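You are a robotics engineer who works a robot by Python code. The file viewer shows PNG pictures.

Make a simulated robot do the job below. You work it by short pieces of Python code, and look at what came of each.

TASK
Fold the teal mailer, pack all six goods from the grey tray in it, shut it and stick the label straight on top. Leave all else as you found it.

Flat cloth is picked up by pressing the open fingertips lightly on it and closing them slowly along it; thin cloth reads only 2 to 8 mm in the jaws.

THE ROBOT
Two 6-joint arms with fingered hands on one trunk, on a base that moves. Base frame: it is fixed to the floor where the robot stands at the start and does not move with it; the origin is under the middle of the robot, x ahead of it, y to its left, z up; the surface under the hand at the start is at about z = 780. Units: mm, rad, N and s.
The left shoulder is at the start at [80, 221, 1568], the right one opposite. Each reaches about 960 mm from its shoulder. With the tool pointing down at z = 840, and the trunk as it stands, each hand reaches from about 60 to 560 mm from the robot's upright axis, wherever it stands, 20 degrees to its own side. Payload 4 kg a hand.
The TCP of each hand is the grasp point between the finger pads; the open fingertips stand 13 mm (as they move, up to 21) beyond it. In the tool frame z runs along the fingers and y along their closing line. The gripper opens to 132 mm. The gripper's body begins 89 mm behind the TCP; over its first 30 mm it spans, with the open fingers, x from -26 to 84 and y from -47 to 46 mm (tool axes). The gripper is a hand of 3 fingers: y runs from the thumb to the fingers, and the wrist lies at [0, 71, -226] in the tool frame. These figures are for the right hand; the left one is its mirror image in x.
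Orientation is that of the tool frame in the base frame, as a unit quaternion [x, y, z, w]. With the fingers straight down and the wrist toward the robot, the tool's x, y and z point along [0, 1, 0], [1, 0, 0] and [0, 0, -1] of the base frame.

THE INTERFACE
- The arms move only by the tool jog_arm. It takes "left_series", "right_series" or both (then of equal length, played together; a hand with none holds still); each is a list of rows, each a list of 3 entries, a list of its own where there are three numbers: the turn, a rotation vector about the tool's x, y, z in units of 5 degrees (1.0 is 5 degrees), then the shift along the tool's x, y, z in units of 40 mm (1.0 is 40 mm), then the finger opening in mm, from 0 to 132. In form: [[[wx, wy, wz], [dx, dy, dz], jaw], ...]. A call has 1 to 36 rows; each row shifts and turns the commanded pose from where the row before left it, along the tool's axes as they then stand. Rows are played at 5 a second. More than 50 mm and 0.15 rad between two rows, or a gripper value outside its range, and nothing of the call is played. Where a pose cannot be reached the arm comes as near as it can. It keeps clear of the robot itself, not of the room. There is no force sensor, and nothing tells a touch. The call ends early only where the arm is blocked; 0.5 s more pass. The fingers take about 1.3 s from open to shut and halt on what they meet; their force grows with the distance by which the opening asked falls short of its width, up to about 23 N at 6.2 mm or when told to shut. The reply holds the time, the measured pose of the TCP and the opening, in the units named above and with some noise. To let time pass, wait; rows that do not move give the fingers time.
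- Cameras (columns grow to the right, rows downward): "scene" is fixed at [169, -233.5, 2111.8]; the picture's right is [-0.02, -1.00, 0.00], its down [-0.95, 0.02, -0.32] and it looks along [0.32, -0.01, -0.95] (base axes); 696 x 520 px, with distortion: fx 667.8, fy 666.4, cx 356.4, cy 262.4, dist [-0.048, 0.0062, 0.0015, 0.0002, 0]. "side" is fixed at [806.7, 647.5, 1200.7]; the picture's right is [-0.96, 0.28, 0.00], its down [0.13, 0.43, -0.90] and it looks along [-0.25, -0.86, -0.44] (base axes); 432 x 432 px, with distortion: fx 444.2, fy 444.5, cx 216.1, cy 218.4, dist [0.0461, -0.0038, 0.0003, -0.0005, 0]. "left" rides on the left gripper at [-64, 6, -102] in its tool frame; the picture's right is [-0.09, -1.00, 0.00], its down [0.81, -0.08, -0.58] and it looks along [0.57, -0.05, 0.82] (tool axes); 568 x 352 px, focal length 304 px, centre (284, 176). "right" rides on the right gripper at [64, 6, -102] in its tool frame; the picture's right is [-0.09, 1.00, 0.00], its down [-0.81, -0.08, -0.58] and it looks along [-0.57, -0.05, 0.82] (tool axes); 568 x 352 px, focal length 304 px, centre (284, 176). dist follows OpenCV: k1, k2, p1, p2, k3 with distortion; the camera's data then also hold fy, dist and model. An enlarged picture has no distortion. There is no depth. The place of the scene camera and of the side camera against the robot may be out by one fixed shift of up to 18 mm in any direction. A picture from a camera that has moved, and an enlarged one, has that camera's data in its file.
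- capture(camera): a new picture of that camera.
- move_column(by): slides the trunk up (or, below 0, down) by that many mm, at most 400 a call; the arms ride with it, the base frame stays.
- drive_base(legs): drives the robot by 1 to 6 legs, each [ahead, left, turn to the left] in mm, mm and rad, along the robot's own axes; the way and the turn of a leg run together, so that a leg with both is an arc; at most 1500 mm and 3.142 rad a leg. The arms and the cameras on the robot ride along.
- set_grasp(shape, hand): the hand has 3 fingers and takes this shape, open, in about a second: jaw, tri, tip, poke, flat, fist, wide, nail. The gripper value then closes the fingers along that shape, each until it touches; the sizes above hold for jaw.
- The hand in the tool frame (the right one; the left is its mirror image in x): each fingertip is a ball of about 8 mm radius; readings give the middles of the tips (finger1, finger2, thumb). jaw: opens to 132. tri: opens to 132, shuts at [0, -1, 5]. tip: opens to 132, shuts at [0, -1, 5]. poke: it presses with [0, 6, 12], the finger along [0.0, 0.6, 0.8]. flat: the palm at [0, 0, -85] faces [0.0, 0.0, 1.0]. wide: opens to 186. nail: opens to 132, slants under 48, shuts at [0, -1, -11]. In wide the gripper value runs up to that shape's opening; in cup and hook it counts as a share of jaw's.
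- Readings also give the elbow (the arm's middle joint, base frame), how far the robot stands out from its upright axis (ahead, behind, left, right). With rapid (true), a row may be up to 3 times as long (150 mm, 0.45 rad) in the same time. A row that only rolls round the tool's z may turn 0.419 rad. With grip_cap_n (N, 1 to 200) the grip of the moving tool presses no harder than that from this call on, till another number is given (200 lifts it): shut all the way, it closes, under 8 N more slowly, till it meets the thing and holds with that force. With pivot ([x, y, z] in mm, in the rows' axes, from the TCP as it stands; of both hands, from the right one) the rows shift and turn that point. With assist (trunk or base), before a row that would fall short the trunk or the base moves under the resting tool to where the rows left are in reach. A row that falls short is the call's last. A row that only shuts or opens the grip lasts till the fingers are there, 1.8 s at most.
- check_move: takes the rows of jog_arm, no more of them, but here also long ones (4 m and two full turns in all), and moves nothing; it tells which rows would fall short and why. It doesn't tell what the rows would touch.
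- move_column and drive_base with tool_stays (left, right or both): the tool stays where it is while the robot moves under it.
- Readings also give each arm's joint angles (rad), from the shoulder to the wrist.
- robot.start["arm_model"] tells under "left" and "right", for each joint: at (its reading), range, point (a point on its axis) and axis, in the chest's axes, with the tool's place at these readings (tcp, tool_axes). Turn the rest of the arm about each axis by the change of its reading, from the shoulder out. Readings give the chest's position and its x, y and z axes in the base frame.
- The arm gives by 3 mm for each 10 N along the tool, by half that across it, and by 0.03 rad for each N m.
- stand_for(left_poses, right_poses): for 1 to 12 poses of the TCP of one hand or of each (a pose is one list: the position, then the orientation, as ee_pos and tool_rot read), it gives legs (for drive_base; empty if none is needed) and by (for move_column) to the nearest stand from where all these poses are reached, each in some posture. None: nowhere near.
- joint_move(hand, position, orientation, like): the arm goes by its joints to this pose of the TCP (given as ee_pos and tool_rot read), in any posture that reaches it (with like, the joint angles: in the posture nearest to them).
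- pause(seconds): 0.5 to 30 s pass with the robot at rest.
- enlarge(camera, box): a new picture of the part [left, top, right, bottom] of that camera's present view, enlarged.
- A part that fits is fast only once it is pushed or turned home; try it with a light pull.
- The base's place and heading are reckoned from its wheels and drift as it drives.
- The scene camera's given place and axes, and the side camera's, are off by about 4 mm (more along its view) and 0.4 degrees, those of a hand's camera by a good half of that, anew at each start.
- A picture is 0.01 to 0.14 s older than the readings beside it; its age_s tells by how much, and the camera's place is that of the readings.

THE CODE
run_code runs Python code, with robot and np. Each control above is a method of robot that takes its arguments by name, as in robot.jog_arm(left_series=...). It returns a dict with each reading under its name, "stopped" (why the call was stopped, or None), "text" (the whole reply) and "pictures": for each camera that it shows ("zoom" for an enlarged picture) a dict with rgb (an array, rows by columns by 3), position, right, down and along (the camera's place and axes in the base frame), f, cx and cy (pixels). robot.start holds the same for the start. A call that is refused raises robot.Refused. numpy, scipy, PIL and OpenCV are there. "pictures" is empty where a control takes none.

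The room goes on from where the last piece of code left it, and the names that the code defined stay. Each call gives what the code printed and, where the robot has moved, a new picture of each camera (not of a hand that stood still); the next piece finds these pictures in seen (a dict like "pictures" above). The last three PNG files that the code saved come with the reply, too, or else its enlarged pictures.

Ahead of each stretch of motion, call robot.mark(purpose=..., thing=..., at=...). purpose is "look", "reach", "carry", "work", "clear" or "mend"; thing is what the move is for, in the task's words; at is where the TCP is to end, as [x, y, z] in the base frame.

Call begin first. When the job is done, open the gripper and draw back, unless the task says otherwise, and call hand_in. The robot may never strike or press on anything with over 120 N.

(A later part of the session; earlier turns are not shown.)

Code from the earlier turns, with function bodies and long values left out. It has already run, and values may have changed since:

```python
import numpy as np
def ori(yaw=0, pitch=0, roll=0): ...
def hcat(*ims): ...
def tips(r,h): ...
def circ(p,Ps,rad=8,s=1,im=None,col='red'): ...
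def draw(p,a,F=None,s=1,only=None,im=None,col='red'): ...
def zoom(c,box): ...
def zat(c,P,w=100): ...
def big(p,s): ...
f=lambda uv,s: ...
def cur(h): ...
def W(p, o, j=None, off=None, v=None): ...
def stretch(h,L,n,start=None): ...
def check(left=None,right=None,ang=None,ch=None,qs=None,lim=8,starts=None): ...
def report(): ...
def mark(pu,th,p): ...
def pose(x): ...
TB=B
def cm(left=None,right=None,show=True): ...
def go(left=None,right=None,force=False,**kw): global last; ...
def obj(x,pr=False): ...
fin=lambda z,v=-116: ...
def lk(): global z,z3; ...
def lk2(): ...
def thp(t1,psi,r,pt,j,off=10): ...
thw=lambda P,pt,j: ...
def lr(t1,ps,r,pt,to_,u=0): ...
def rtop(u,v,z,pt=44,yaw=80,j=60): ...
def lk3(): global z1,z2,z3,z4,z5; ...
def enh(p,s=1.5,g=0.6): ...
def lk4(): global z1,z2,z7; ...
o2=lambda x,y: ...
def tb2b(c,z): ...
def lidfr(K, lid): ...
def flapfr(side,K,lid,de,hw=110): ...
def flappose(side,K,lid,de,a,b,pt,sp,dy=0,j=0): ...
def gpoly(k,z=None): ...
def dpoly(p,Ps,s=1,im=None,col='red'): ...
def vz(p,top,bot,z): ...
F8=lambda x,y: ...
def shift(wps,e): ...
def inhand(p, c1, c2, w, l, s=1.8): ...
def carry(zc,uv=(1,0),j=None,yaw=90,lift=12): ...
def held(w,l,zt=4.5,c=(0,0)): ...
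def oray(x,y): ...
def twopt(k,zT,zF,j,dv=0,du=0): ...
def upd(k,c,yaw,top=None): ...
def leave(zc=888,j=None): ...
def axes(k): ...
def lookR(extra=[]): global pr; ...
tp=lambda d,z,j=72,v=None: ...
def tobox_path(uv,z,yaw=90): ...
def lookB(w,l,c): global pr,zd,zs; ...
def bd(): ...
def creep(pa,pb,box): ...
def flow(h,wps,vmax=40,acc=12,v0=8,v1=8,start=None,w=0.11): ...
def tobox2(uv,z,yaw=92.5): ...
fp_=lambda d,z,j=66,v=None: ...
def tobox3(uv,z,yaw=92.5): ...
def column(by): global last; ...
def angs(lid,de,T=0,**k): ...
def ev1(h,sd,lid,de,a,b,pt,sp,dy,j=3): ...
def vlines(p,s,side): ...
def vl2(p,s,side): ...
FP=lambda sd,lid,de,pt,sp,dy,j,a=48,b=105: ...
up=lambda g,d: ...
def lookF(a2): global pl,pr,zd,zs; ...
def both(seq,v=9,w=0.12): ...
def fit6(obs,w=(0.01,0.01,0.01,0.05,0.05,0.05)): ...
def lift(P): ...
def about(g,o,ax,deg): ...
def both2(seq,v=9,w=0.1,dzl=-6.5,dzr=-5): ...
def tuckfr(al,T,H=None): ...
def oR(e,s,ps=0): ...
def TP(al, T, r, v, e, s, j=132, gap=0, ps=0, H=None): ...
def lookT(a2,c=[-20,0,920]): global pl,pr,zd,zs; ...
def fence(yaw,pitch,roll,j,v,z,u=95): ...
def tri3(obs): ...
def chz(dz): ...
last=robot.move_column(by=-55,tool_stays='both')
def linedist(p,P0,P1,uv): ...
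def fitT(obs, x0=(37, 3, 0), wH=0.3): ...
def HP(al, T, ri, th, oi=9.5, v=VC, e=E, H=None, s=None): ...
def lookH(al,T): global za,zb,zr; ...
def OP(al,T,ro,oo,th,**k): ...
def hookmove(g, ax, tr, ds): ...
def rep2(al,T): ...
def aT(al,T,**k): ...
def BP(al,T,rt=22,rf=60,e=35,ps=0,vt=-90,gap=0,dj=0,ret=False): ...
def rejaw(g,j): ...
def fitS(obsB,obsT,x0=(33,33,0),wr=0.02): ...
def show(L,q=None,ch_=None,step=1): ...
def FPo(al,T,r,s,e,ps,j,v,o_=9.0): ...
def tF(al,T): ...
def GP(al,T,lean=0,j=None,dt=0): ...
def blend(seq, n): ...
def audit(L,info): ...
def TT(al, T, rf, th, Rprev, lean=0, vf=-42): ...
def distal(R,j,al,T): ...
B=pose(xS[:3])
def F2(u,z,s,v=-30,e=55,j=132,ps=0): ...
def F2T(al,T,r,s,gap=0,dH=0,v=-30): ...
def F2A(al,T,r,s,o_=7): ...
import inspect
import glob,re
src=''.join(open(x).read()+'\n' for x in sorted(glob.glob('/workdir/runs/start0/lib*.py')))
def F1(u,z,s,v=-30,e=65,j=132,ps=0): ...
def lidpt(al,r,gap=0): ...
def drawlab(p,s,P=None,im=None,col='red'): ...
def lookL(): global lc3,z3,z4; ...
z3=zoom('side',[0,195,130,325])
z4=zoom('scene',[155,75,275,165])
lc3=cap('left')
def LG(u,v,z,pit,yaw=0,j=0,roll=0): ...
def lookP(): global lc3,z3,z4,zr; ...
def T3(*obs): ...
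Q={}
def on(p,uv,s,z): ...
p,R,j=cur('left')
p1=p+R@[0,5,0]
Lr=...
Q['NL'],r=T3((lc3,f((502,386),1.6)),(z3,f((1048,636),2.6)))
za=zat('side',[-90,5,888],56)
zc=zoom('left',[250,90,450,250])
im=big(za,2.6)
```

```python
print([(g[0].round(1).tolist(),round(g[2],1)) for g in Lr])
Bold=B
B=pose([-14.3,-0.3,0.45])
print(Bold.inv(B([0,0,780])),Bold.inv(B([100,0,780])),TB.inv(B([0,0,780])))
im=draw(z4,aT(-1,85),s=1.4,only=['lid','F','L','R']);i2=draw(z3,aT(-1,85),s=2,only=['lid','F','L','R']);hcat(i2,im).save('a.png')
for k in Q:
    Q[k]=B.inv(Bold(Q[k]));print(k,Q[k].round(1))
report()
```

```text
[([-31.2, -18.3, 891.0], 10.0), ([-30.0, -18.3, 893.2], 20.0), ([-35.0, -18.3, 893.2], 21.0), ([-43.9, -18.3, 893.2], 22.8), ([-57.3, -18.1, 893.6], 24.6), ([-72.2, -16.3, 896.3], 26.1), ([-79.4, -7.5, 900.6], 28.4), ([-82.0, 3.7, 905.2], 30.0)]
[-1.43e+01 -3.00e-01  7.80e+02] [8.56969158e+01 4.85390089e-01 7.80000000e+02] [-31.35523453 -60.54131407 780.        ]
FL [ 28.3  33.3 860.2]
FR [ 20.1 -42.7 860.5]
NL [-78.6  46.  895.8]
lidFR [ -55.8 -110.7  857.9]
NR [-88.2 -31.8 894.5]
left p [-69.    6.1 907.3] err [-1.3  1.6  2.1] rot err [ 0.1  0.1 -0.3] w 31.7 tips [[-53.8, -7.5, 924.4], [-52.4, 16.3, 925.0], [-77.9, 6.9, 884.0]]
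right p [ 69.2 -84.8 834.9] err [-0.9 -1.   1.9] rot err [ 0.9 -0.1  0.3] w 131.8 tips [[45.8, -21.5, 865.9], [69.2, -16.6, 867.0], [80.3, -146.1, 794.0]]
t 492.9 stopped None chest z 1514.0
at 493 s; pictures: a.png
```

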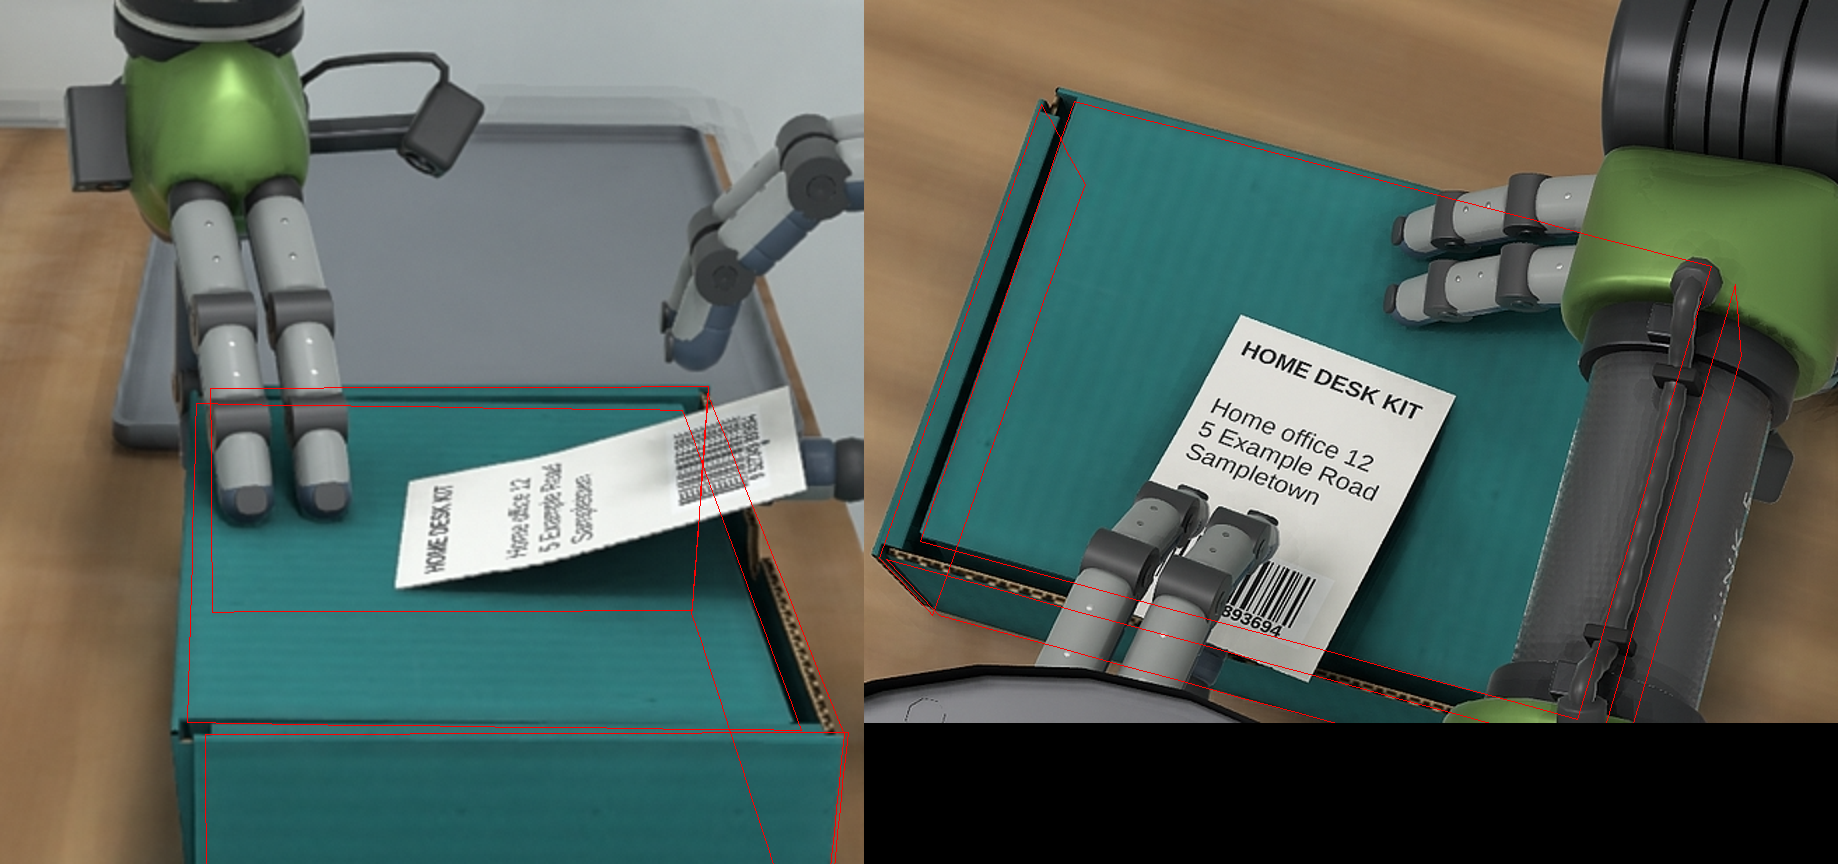

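```python
p,R,j=cur('left')
mark('mend','label',p)
t0=last['t']
go([(p,R,0.)],None,grip_cap_n=4)
print(last['left_fingertips'],last['t']-t0)
lookP()
```

```text
left p [-69.    5.9 907.3] err [-1.3  1.4  2.1] rot err [ 0.1  0.1 -0.3] w 3.7 tips [[-66.1, -6.0, 905.4], [-63.6, 17.2, 907.3], [-74.1, 6.7, 892.5]]
right p [ 69.5 -85.  834.9] err [-0.7 -1.2  1.9] rot err [ 0.8 -0.1  0.3] w 131.4 tips [[45.8, -21.4, 867.9], [69.5, -16.8, 866.9], [80.6, -146.4, 794.1]]
t 496.9 stopped None chest z 1514.0
[[-11.7, 0.3, 4.3], [11.7, 2.2, 3.8], [0.3, -15.4, 2.9]] 4.0
at 497 s; pictures: scene, left, side, a.png, b.png, c.png
```

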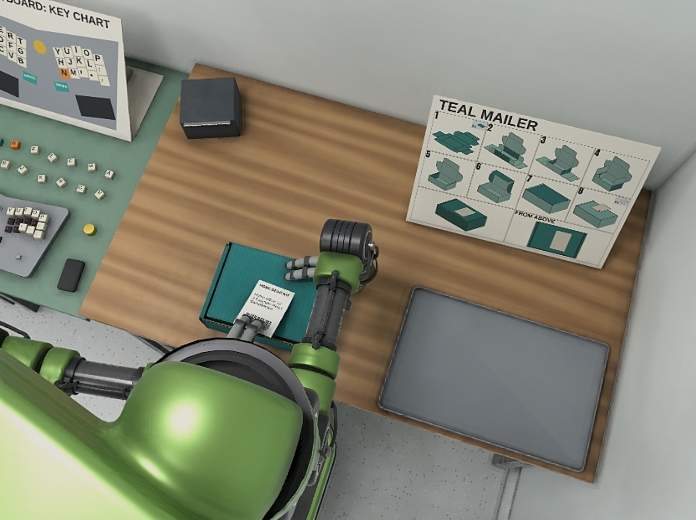

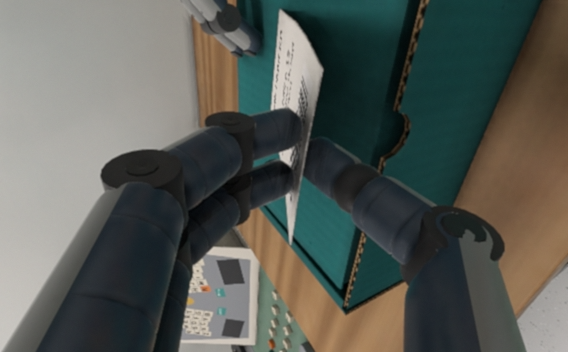

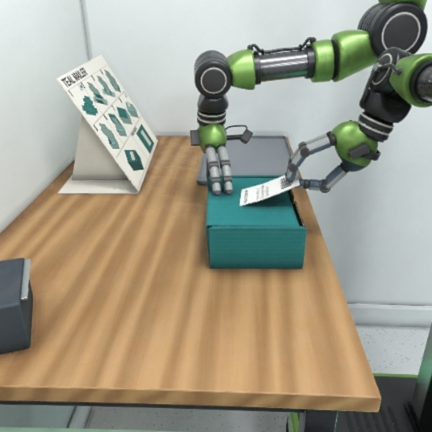

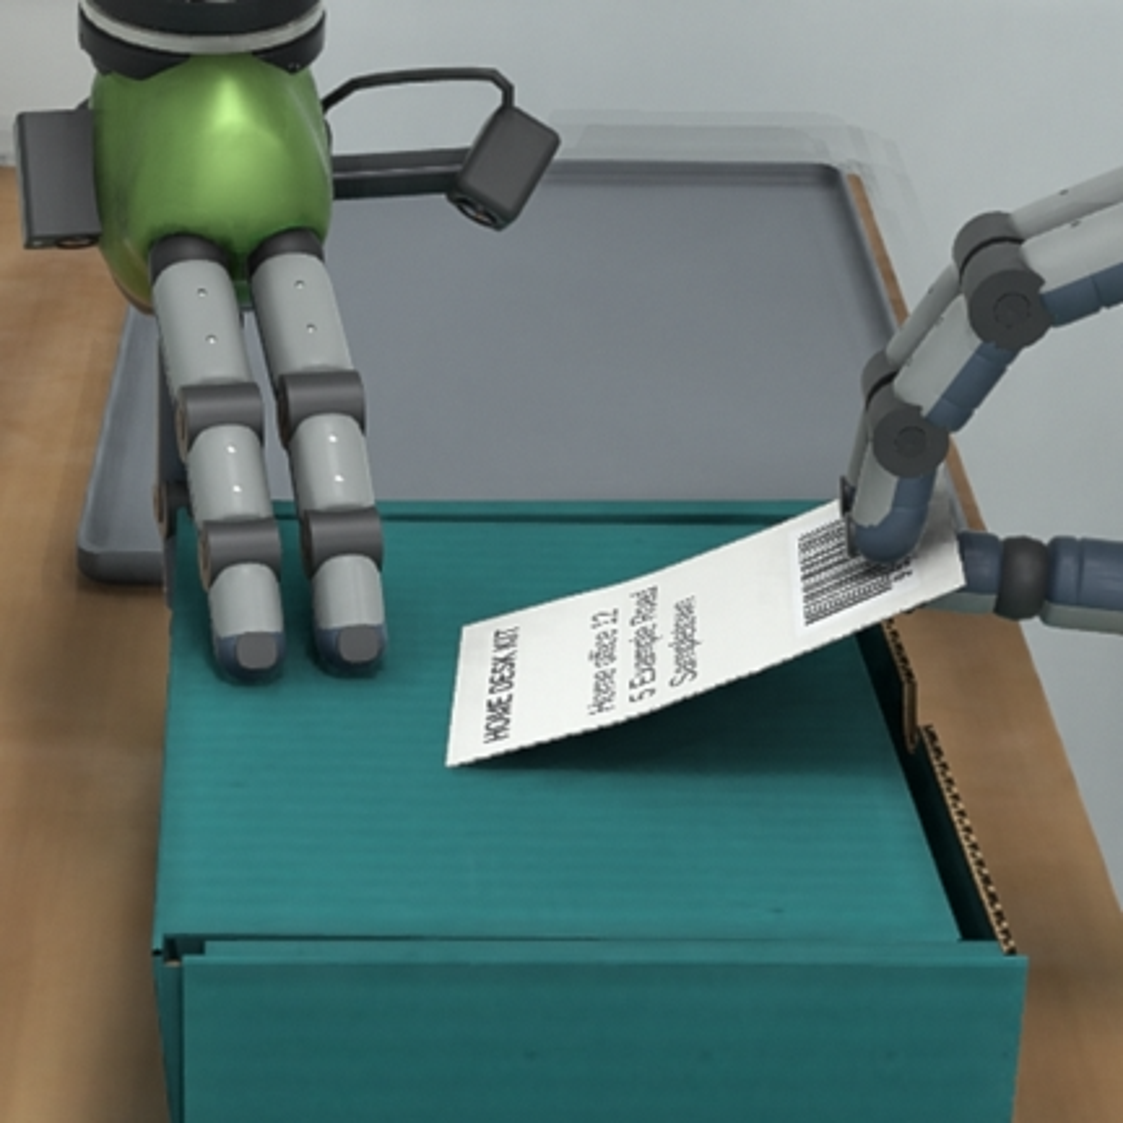

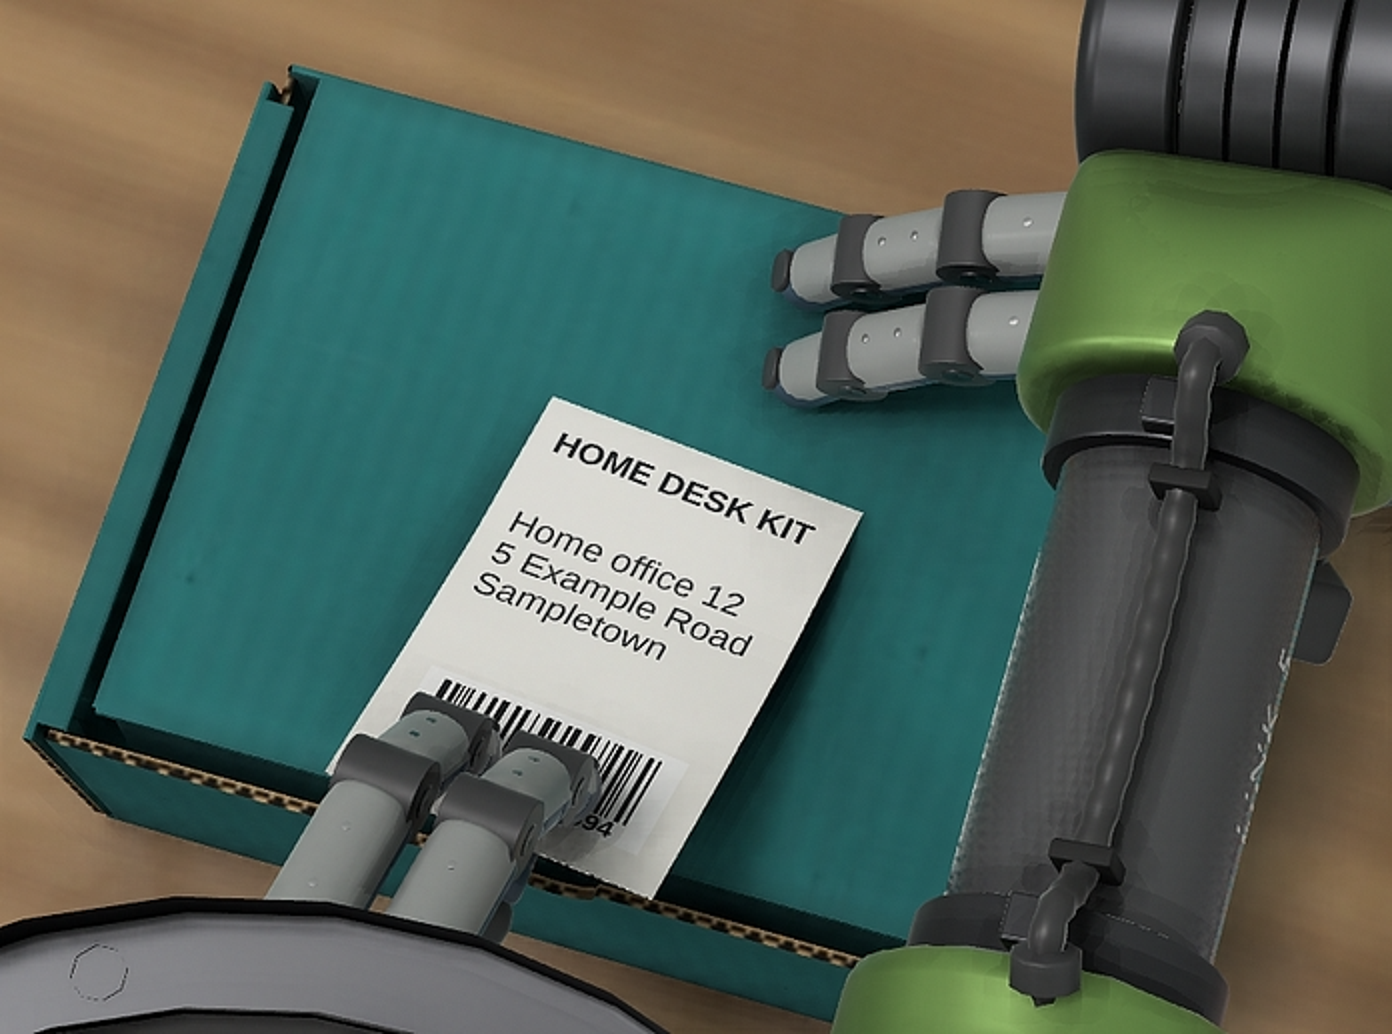

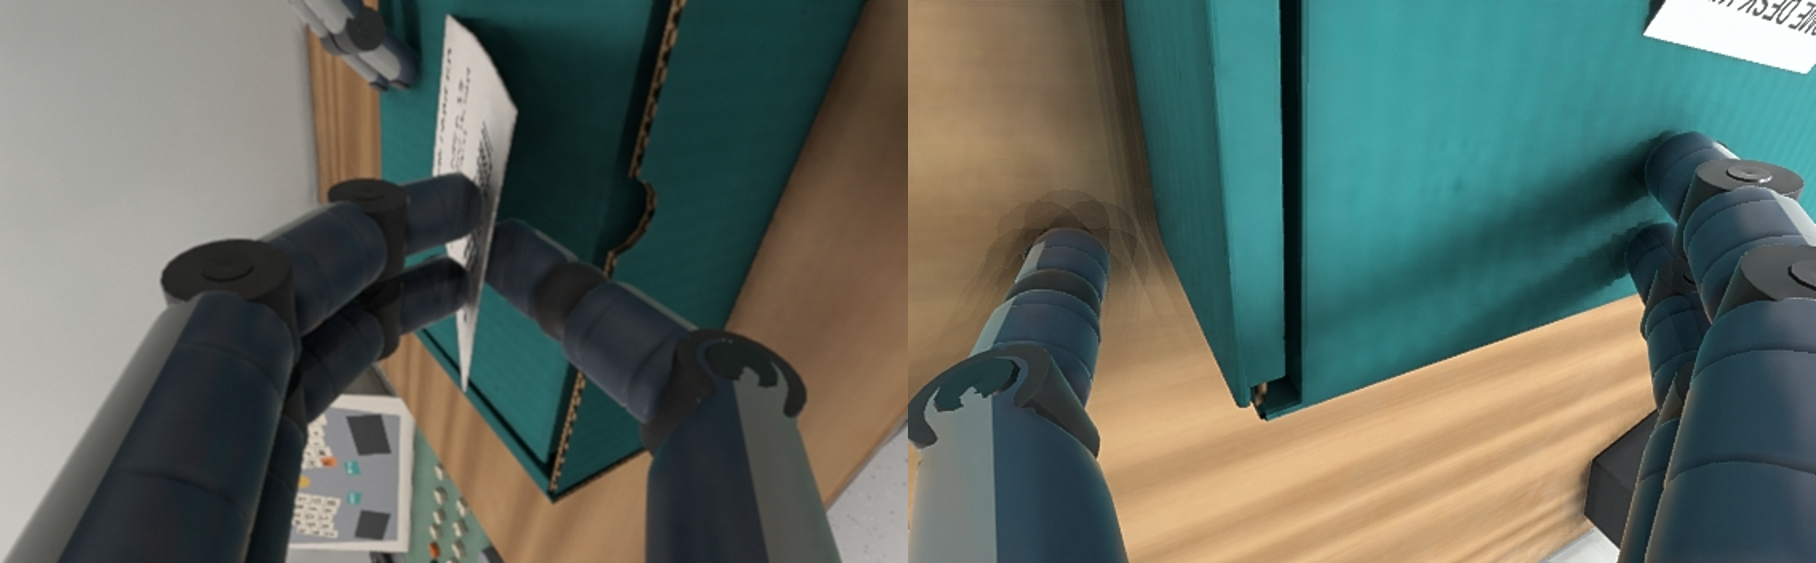

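```python
za=zat('side',[-72,5,898],50);zc=zoom('left',[220,70,400,230])
im=big(za,2.4);circ(za,list(tips(last,'left')),8,2.4,im,'yellow');im.save('a.png');big(zc,2.6).save('c.png')
r=robot.capture(camera='left');print({k:r[k] for k in r if k in('t','left_width','left_fingertips','right_fingertips')});print(last['text'][:300])
```

```text
{}
t: 496.9
left_ee_pos: [463.1, -40.6, 907.3]
left_tool_rot: [0.712, 0.494, 0.285, 0.41]
left_width: 3.7
left_shape: wide
left_fingertips: [[-11.7, 0.3, 4.3], [11.7, 2.2, 3.8], [0.3, -15.4, 2.9]]
left_joint angles: [-1.401, -0.267, 0.0, 1.775, -0.342, -1.44, 1.395]
left_elbow: [361.7, 349.0, 1143.7]
r
at 497 s; pictures: a.png, c.png
```

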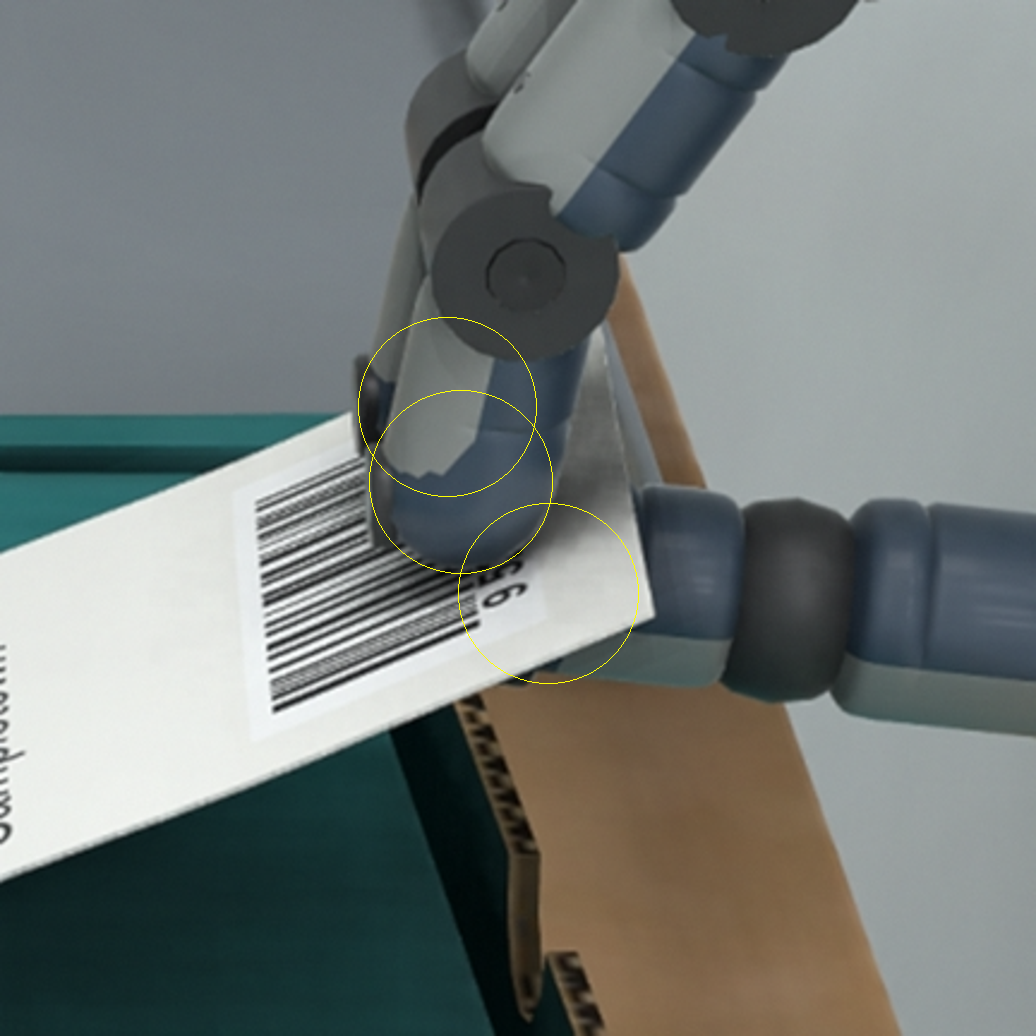

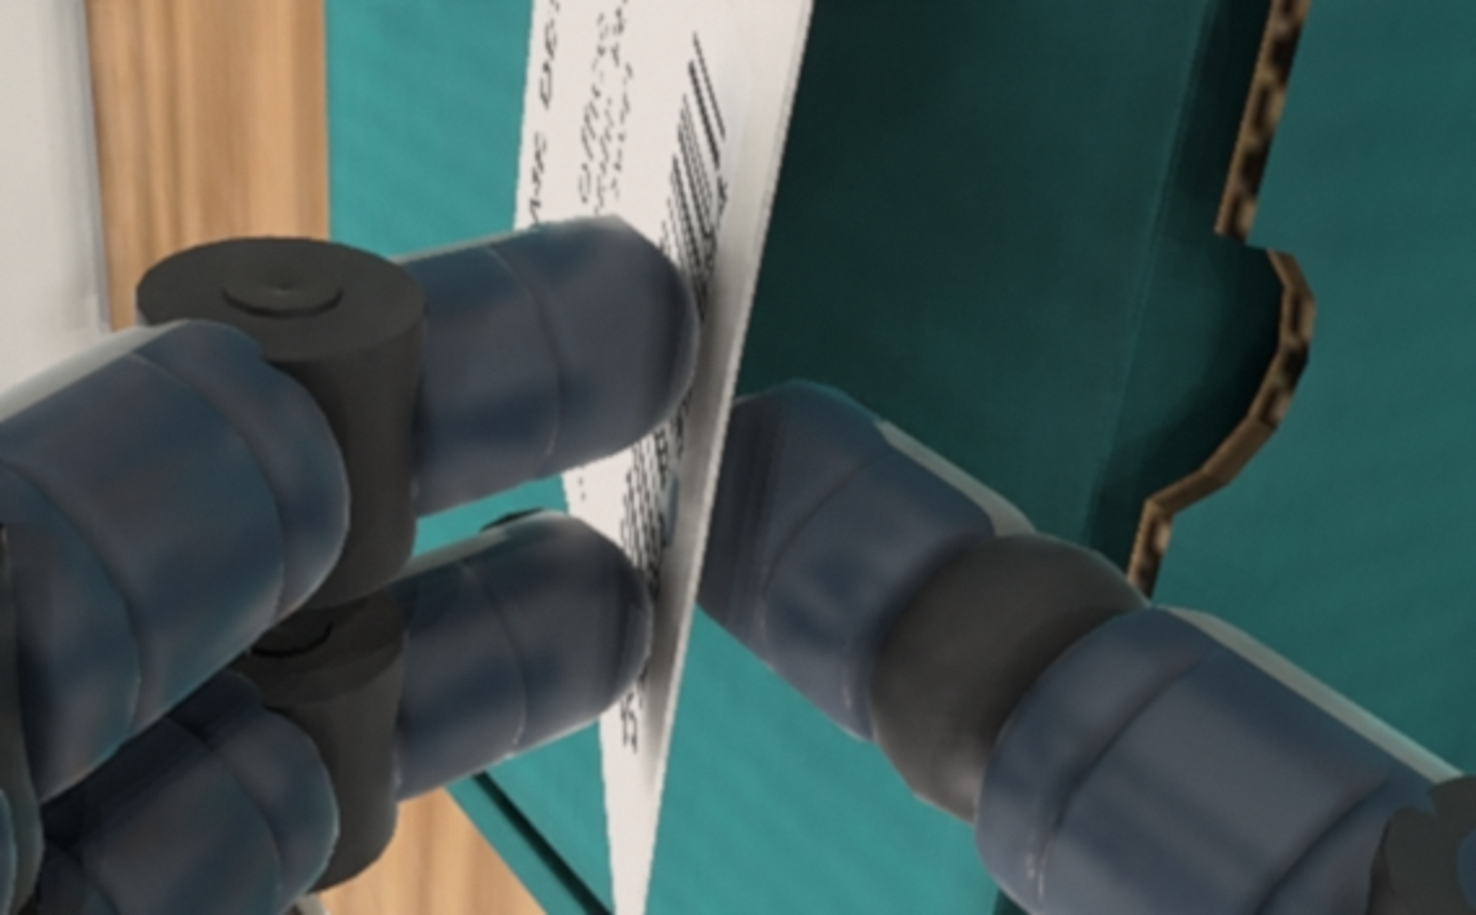

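```python
OL=np.array([0.2,1.4,-1.0])
p,R,j=cur('left')
Lh=[(p,R,0.)]+flow('left',[LG(-63,4,922,67,-3.5),LG(-45,-8,934,73,-1),LG(-20,-20,931,75,1.5)],vmax=14,acc=3,v0=3,v1=4,w=0.06)
Rh=flow('right',[F1(45,878,0,-24,61,132,-10),F1(36,894,0,-50,61,132,-10),F1(24,897,0,-76,61,132,-10)],vmax=14,acc=4,v0=4,v1=4)
check(Lh,Rh,ang=aT(-1,85),lim=12)
mark('mend','label',Lh[-1][0])
go(Lh,Rh,grip_cap_n=6)
print(last['left_fingertips'])
lookP()
```

```text
rows 11 margins {'left': (np.float64(0.4), 'j1', 5), 'right': (np.float64(0.49), 'j6', 3)} max dq {'left': np.float64(0.05), 'right': np.float64(0.04)}
   right/thtip/table (8.5, 0); right/f2tip/K (8.5, 0); right/f1tip/lid (1.4, 0); right/f1d/lid (9.2, 0); right/f2tip/lid (1.0, 0); right/f2d/lid (8.8, 0); hands ((42.2), 'wrist', 'elbow', 10)
left p [-23.9 -20.  933.1] err [ 0.3 -1.3  1.9] rot err [ 0.1  0.2 -0.3] w 0.5 tips [[-18.6, -31.2, 931.8], [-18.7, -7.9, 932.1], [-24.2, -20.3, 918.7]]
right p [  47.4 -138.8  866. ] err [ 0.9 -0.8  0.5] rot err [ 0.3 -0.2 -0.1] w 132.0 tips [[23.7, -75.0, 898.4], [47.3, -70.5, 897.4], [58.6, -200.5, 825.7]]
t 499.5 stopped None chest z 1513.2
[[-11.3, 0.1, 5.2], [12.0, 0.4, 5.5], [-0.3, -14.0, 3.5]]
at 500 s; pictures: scene, right, left, side, a.png, b.png, c.png
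```

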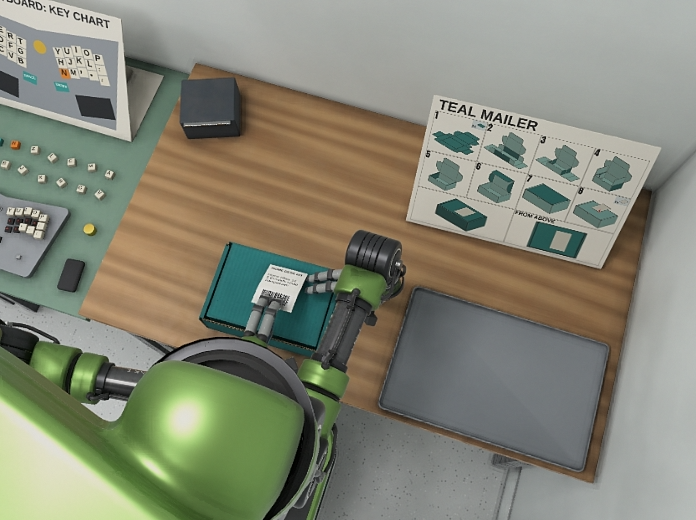

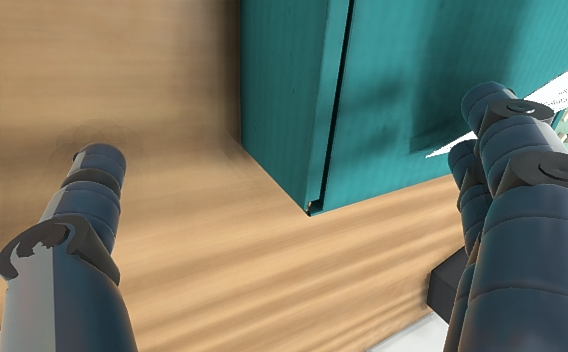

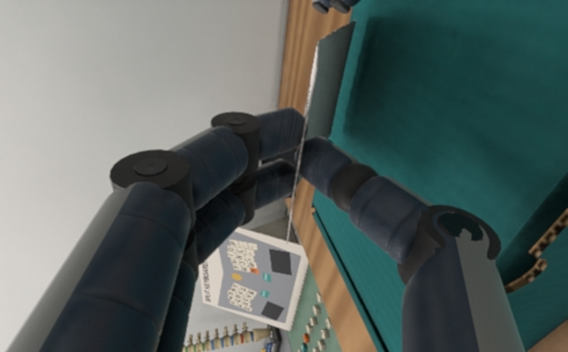

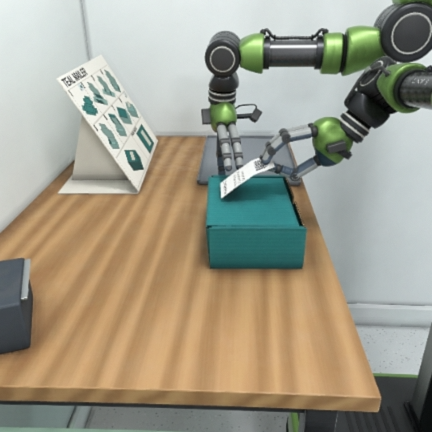

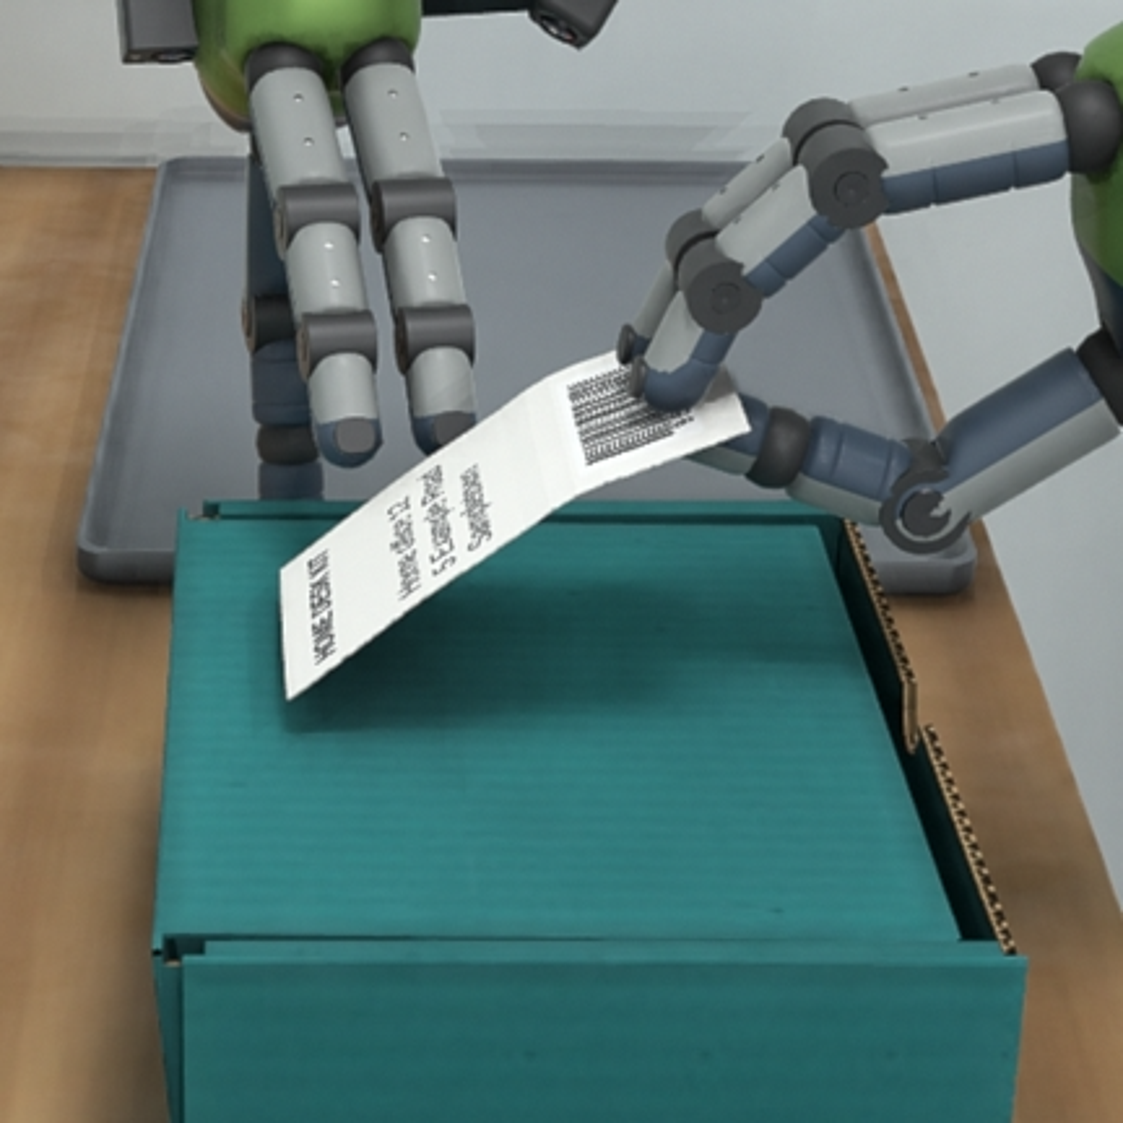

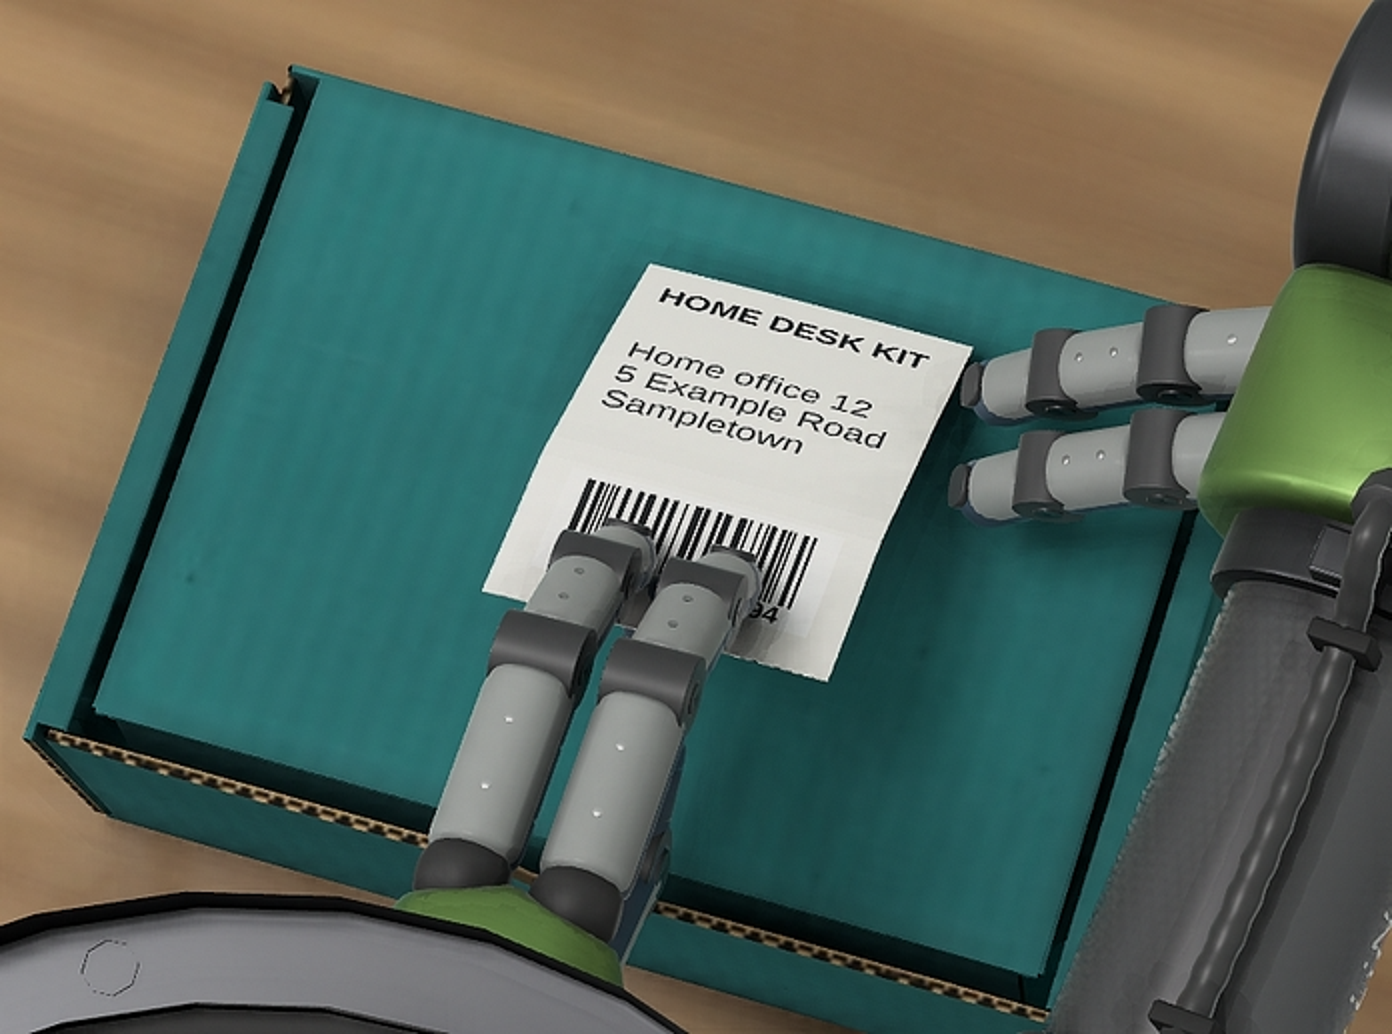

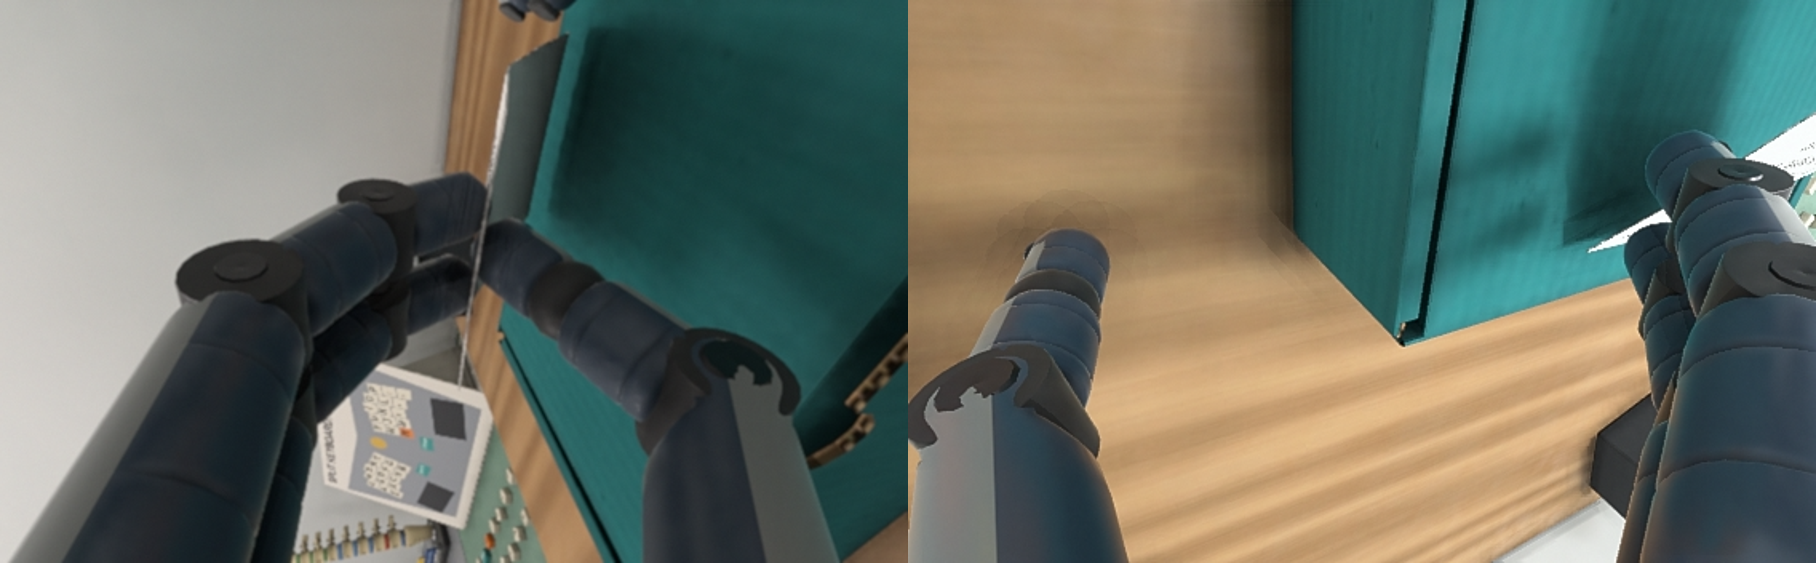

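```python
for k,(a,b) in {'FL':((650,263),(288,700)),'FR':((972,347),(280,571)),'NL':((482,591),(750,430)),'lidFR':((1038,976),(821,526))}.items():
    Q[k],r=T3((z4,f(a,2)),(z3,f(b,2.6)));print(k,Q[k].round(1),r.round(1))
print('NR',on(z4,(828,681),2,Q['NL'][2]).round(1))
for k,uv,z in(('lidBL',(319,78),860),('lidFL',(95,710),858),('back edge',(1172,301),860),('wall BL',(267,82),861.5),('wall FL',(24,737),861.5),('F left',(49,734),860),('F right',(1044,1016),860)):print(k,on(z4,uv,2,z).round(1))
```

```text
FL [ 60.9  19.7 869.6] [ 0.2 -0.4  0.5  0.1]
FR [ 61.5 -56.2 868.4] [ 0.3 -0.7  0.7  0.2]
NL [-34.9  18.  929.4] [ 0.4 -0.8  0.9  0.2]
lidFR [ -71.  -109.9  858.3] [ 0.  -0.1  0.1  0. ]
NR [-35.5 -58.1 929.4]
lidBL [ 86.1 109.3 860. ]
lidFL [-68.8 109.7 858. ]
back edge [ 85.6 -95.4 860. ]
wall BL [ 81.5 120.1 861.5]
wall FL [-79.4 121.8 861.5]
F left [-77.  117.1 860. ]
F right [ -79.6 -113.9  860. ]
at 500 s; pictures: none, as the robot has not moved
```

```python
OL=np.array([-0.2,1.3,-2.4])
def LG2(u,v,z,pit,yaw=0.4,j=0): return W(np.array([u,v,z])+OL,ori(yaw,pit,0),j,[0,-6.8,4.5])
Ld_=flow('left',[LG2(-18.5,-20,917,74),LG2(-22,-20,901,66),LG2(-27,-20,888,59),LG2(-30,-20,879.5,55)],vmax=9,acc=2,v0=4,v1=3,w=0.055)
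Rw2=stretch('right',flow('right',[F1(33,890,0,-64,61,132,-10)],vmax=6,acc=1,v0=2,v1=3),len(Ld_))
q=check(Ld_,Rw2,ang=aT(-1,85),lim=12)
Rp=flow('right',[F1(33,884,0,-34,61,132,-10),F1(33.5,874,0,-22.5,61,132,-10),F1(33.5,862,0,-22,61,132,-10)],vmax=12,acc=2.5,v0=5,v1=2,start=Rw2[-1])
check([Ld_[-1]],Rp,ang=aT(-1,85),lim=5,qs=q)
mark('mend','label',Ld_[-1][0])
go(Ld_,Rw2)
lookP()
```

```text
rows 10 margins {'left': (np.float64(0.48), 'j1', 0), 'right': (np.float64(0.49), 'j6', 0)} max dq {'left': np.float64(0.05), 'right': np.float64(0.01)}
   hands ((37.3), 'wrist', 'fore', 9); left/thd/F (3.7, 9); left/thd/lid (6.9, 9); left/thd/T (7.6, 9); left/thtip/lid (8.8, 9)
rows 9 margins {'left': (np.float64(0.58), 'j6', 0), 'right': (np.float64(0.5), 'j6', 0)} max dq {'left': 0, 'right': np.float64(0.03)}
   left/thd/F (3.7, 0); hands ((22.3), 'wrist', 'fore', 8); right/f1tip/lid (-5.1, 8); right/f2tip/lid (-5.5, 8); right/thtip/table (1.7, 8); right/f1d/lid (2.6, 8); right/f2d/lid (2.2, 8)
left p [-29.3 -20.8 886.3] err [ 0.6 -2.1  1. ] rot err [-0.2 -0.1 -0.1] w 0.5 tips [[-25.0, -32.1, 883.4], [-24.7, -8.8, 883.4], [-34.5, -21.2, 872.8]]
right p [  56.3 -128.5  858.5] err [ 0.8 -2.5  0. ] rot err [ 0.1 -0.1 -0.1] w 132.0 tips [[32.5, -64.6, 890.8], [56.1, -60.1, 889.7], [67.4, -190.4, 818.4]]
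t 501.9 stopped None chest z 1513.2
at 502 s; pictures: scene, right, left, side, a.png, b.png, c.png
```

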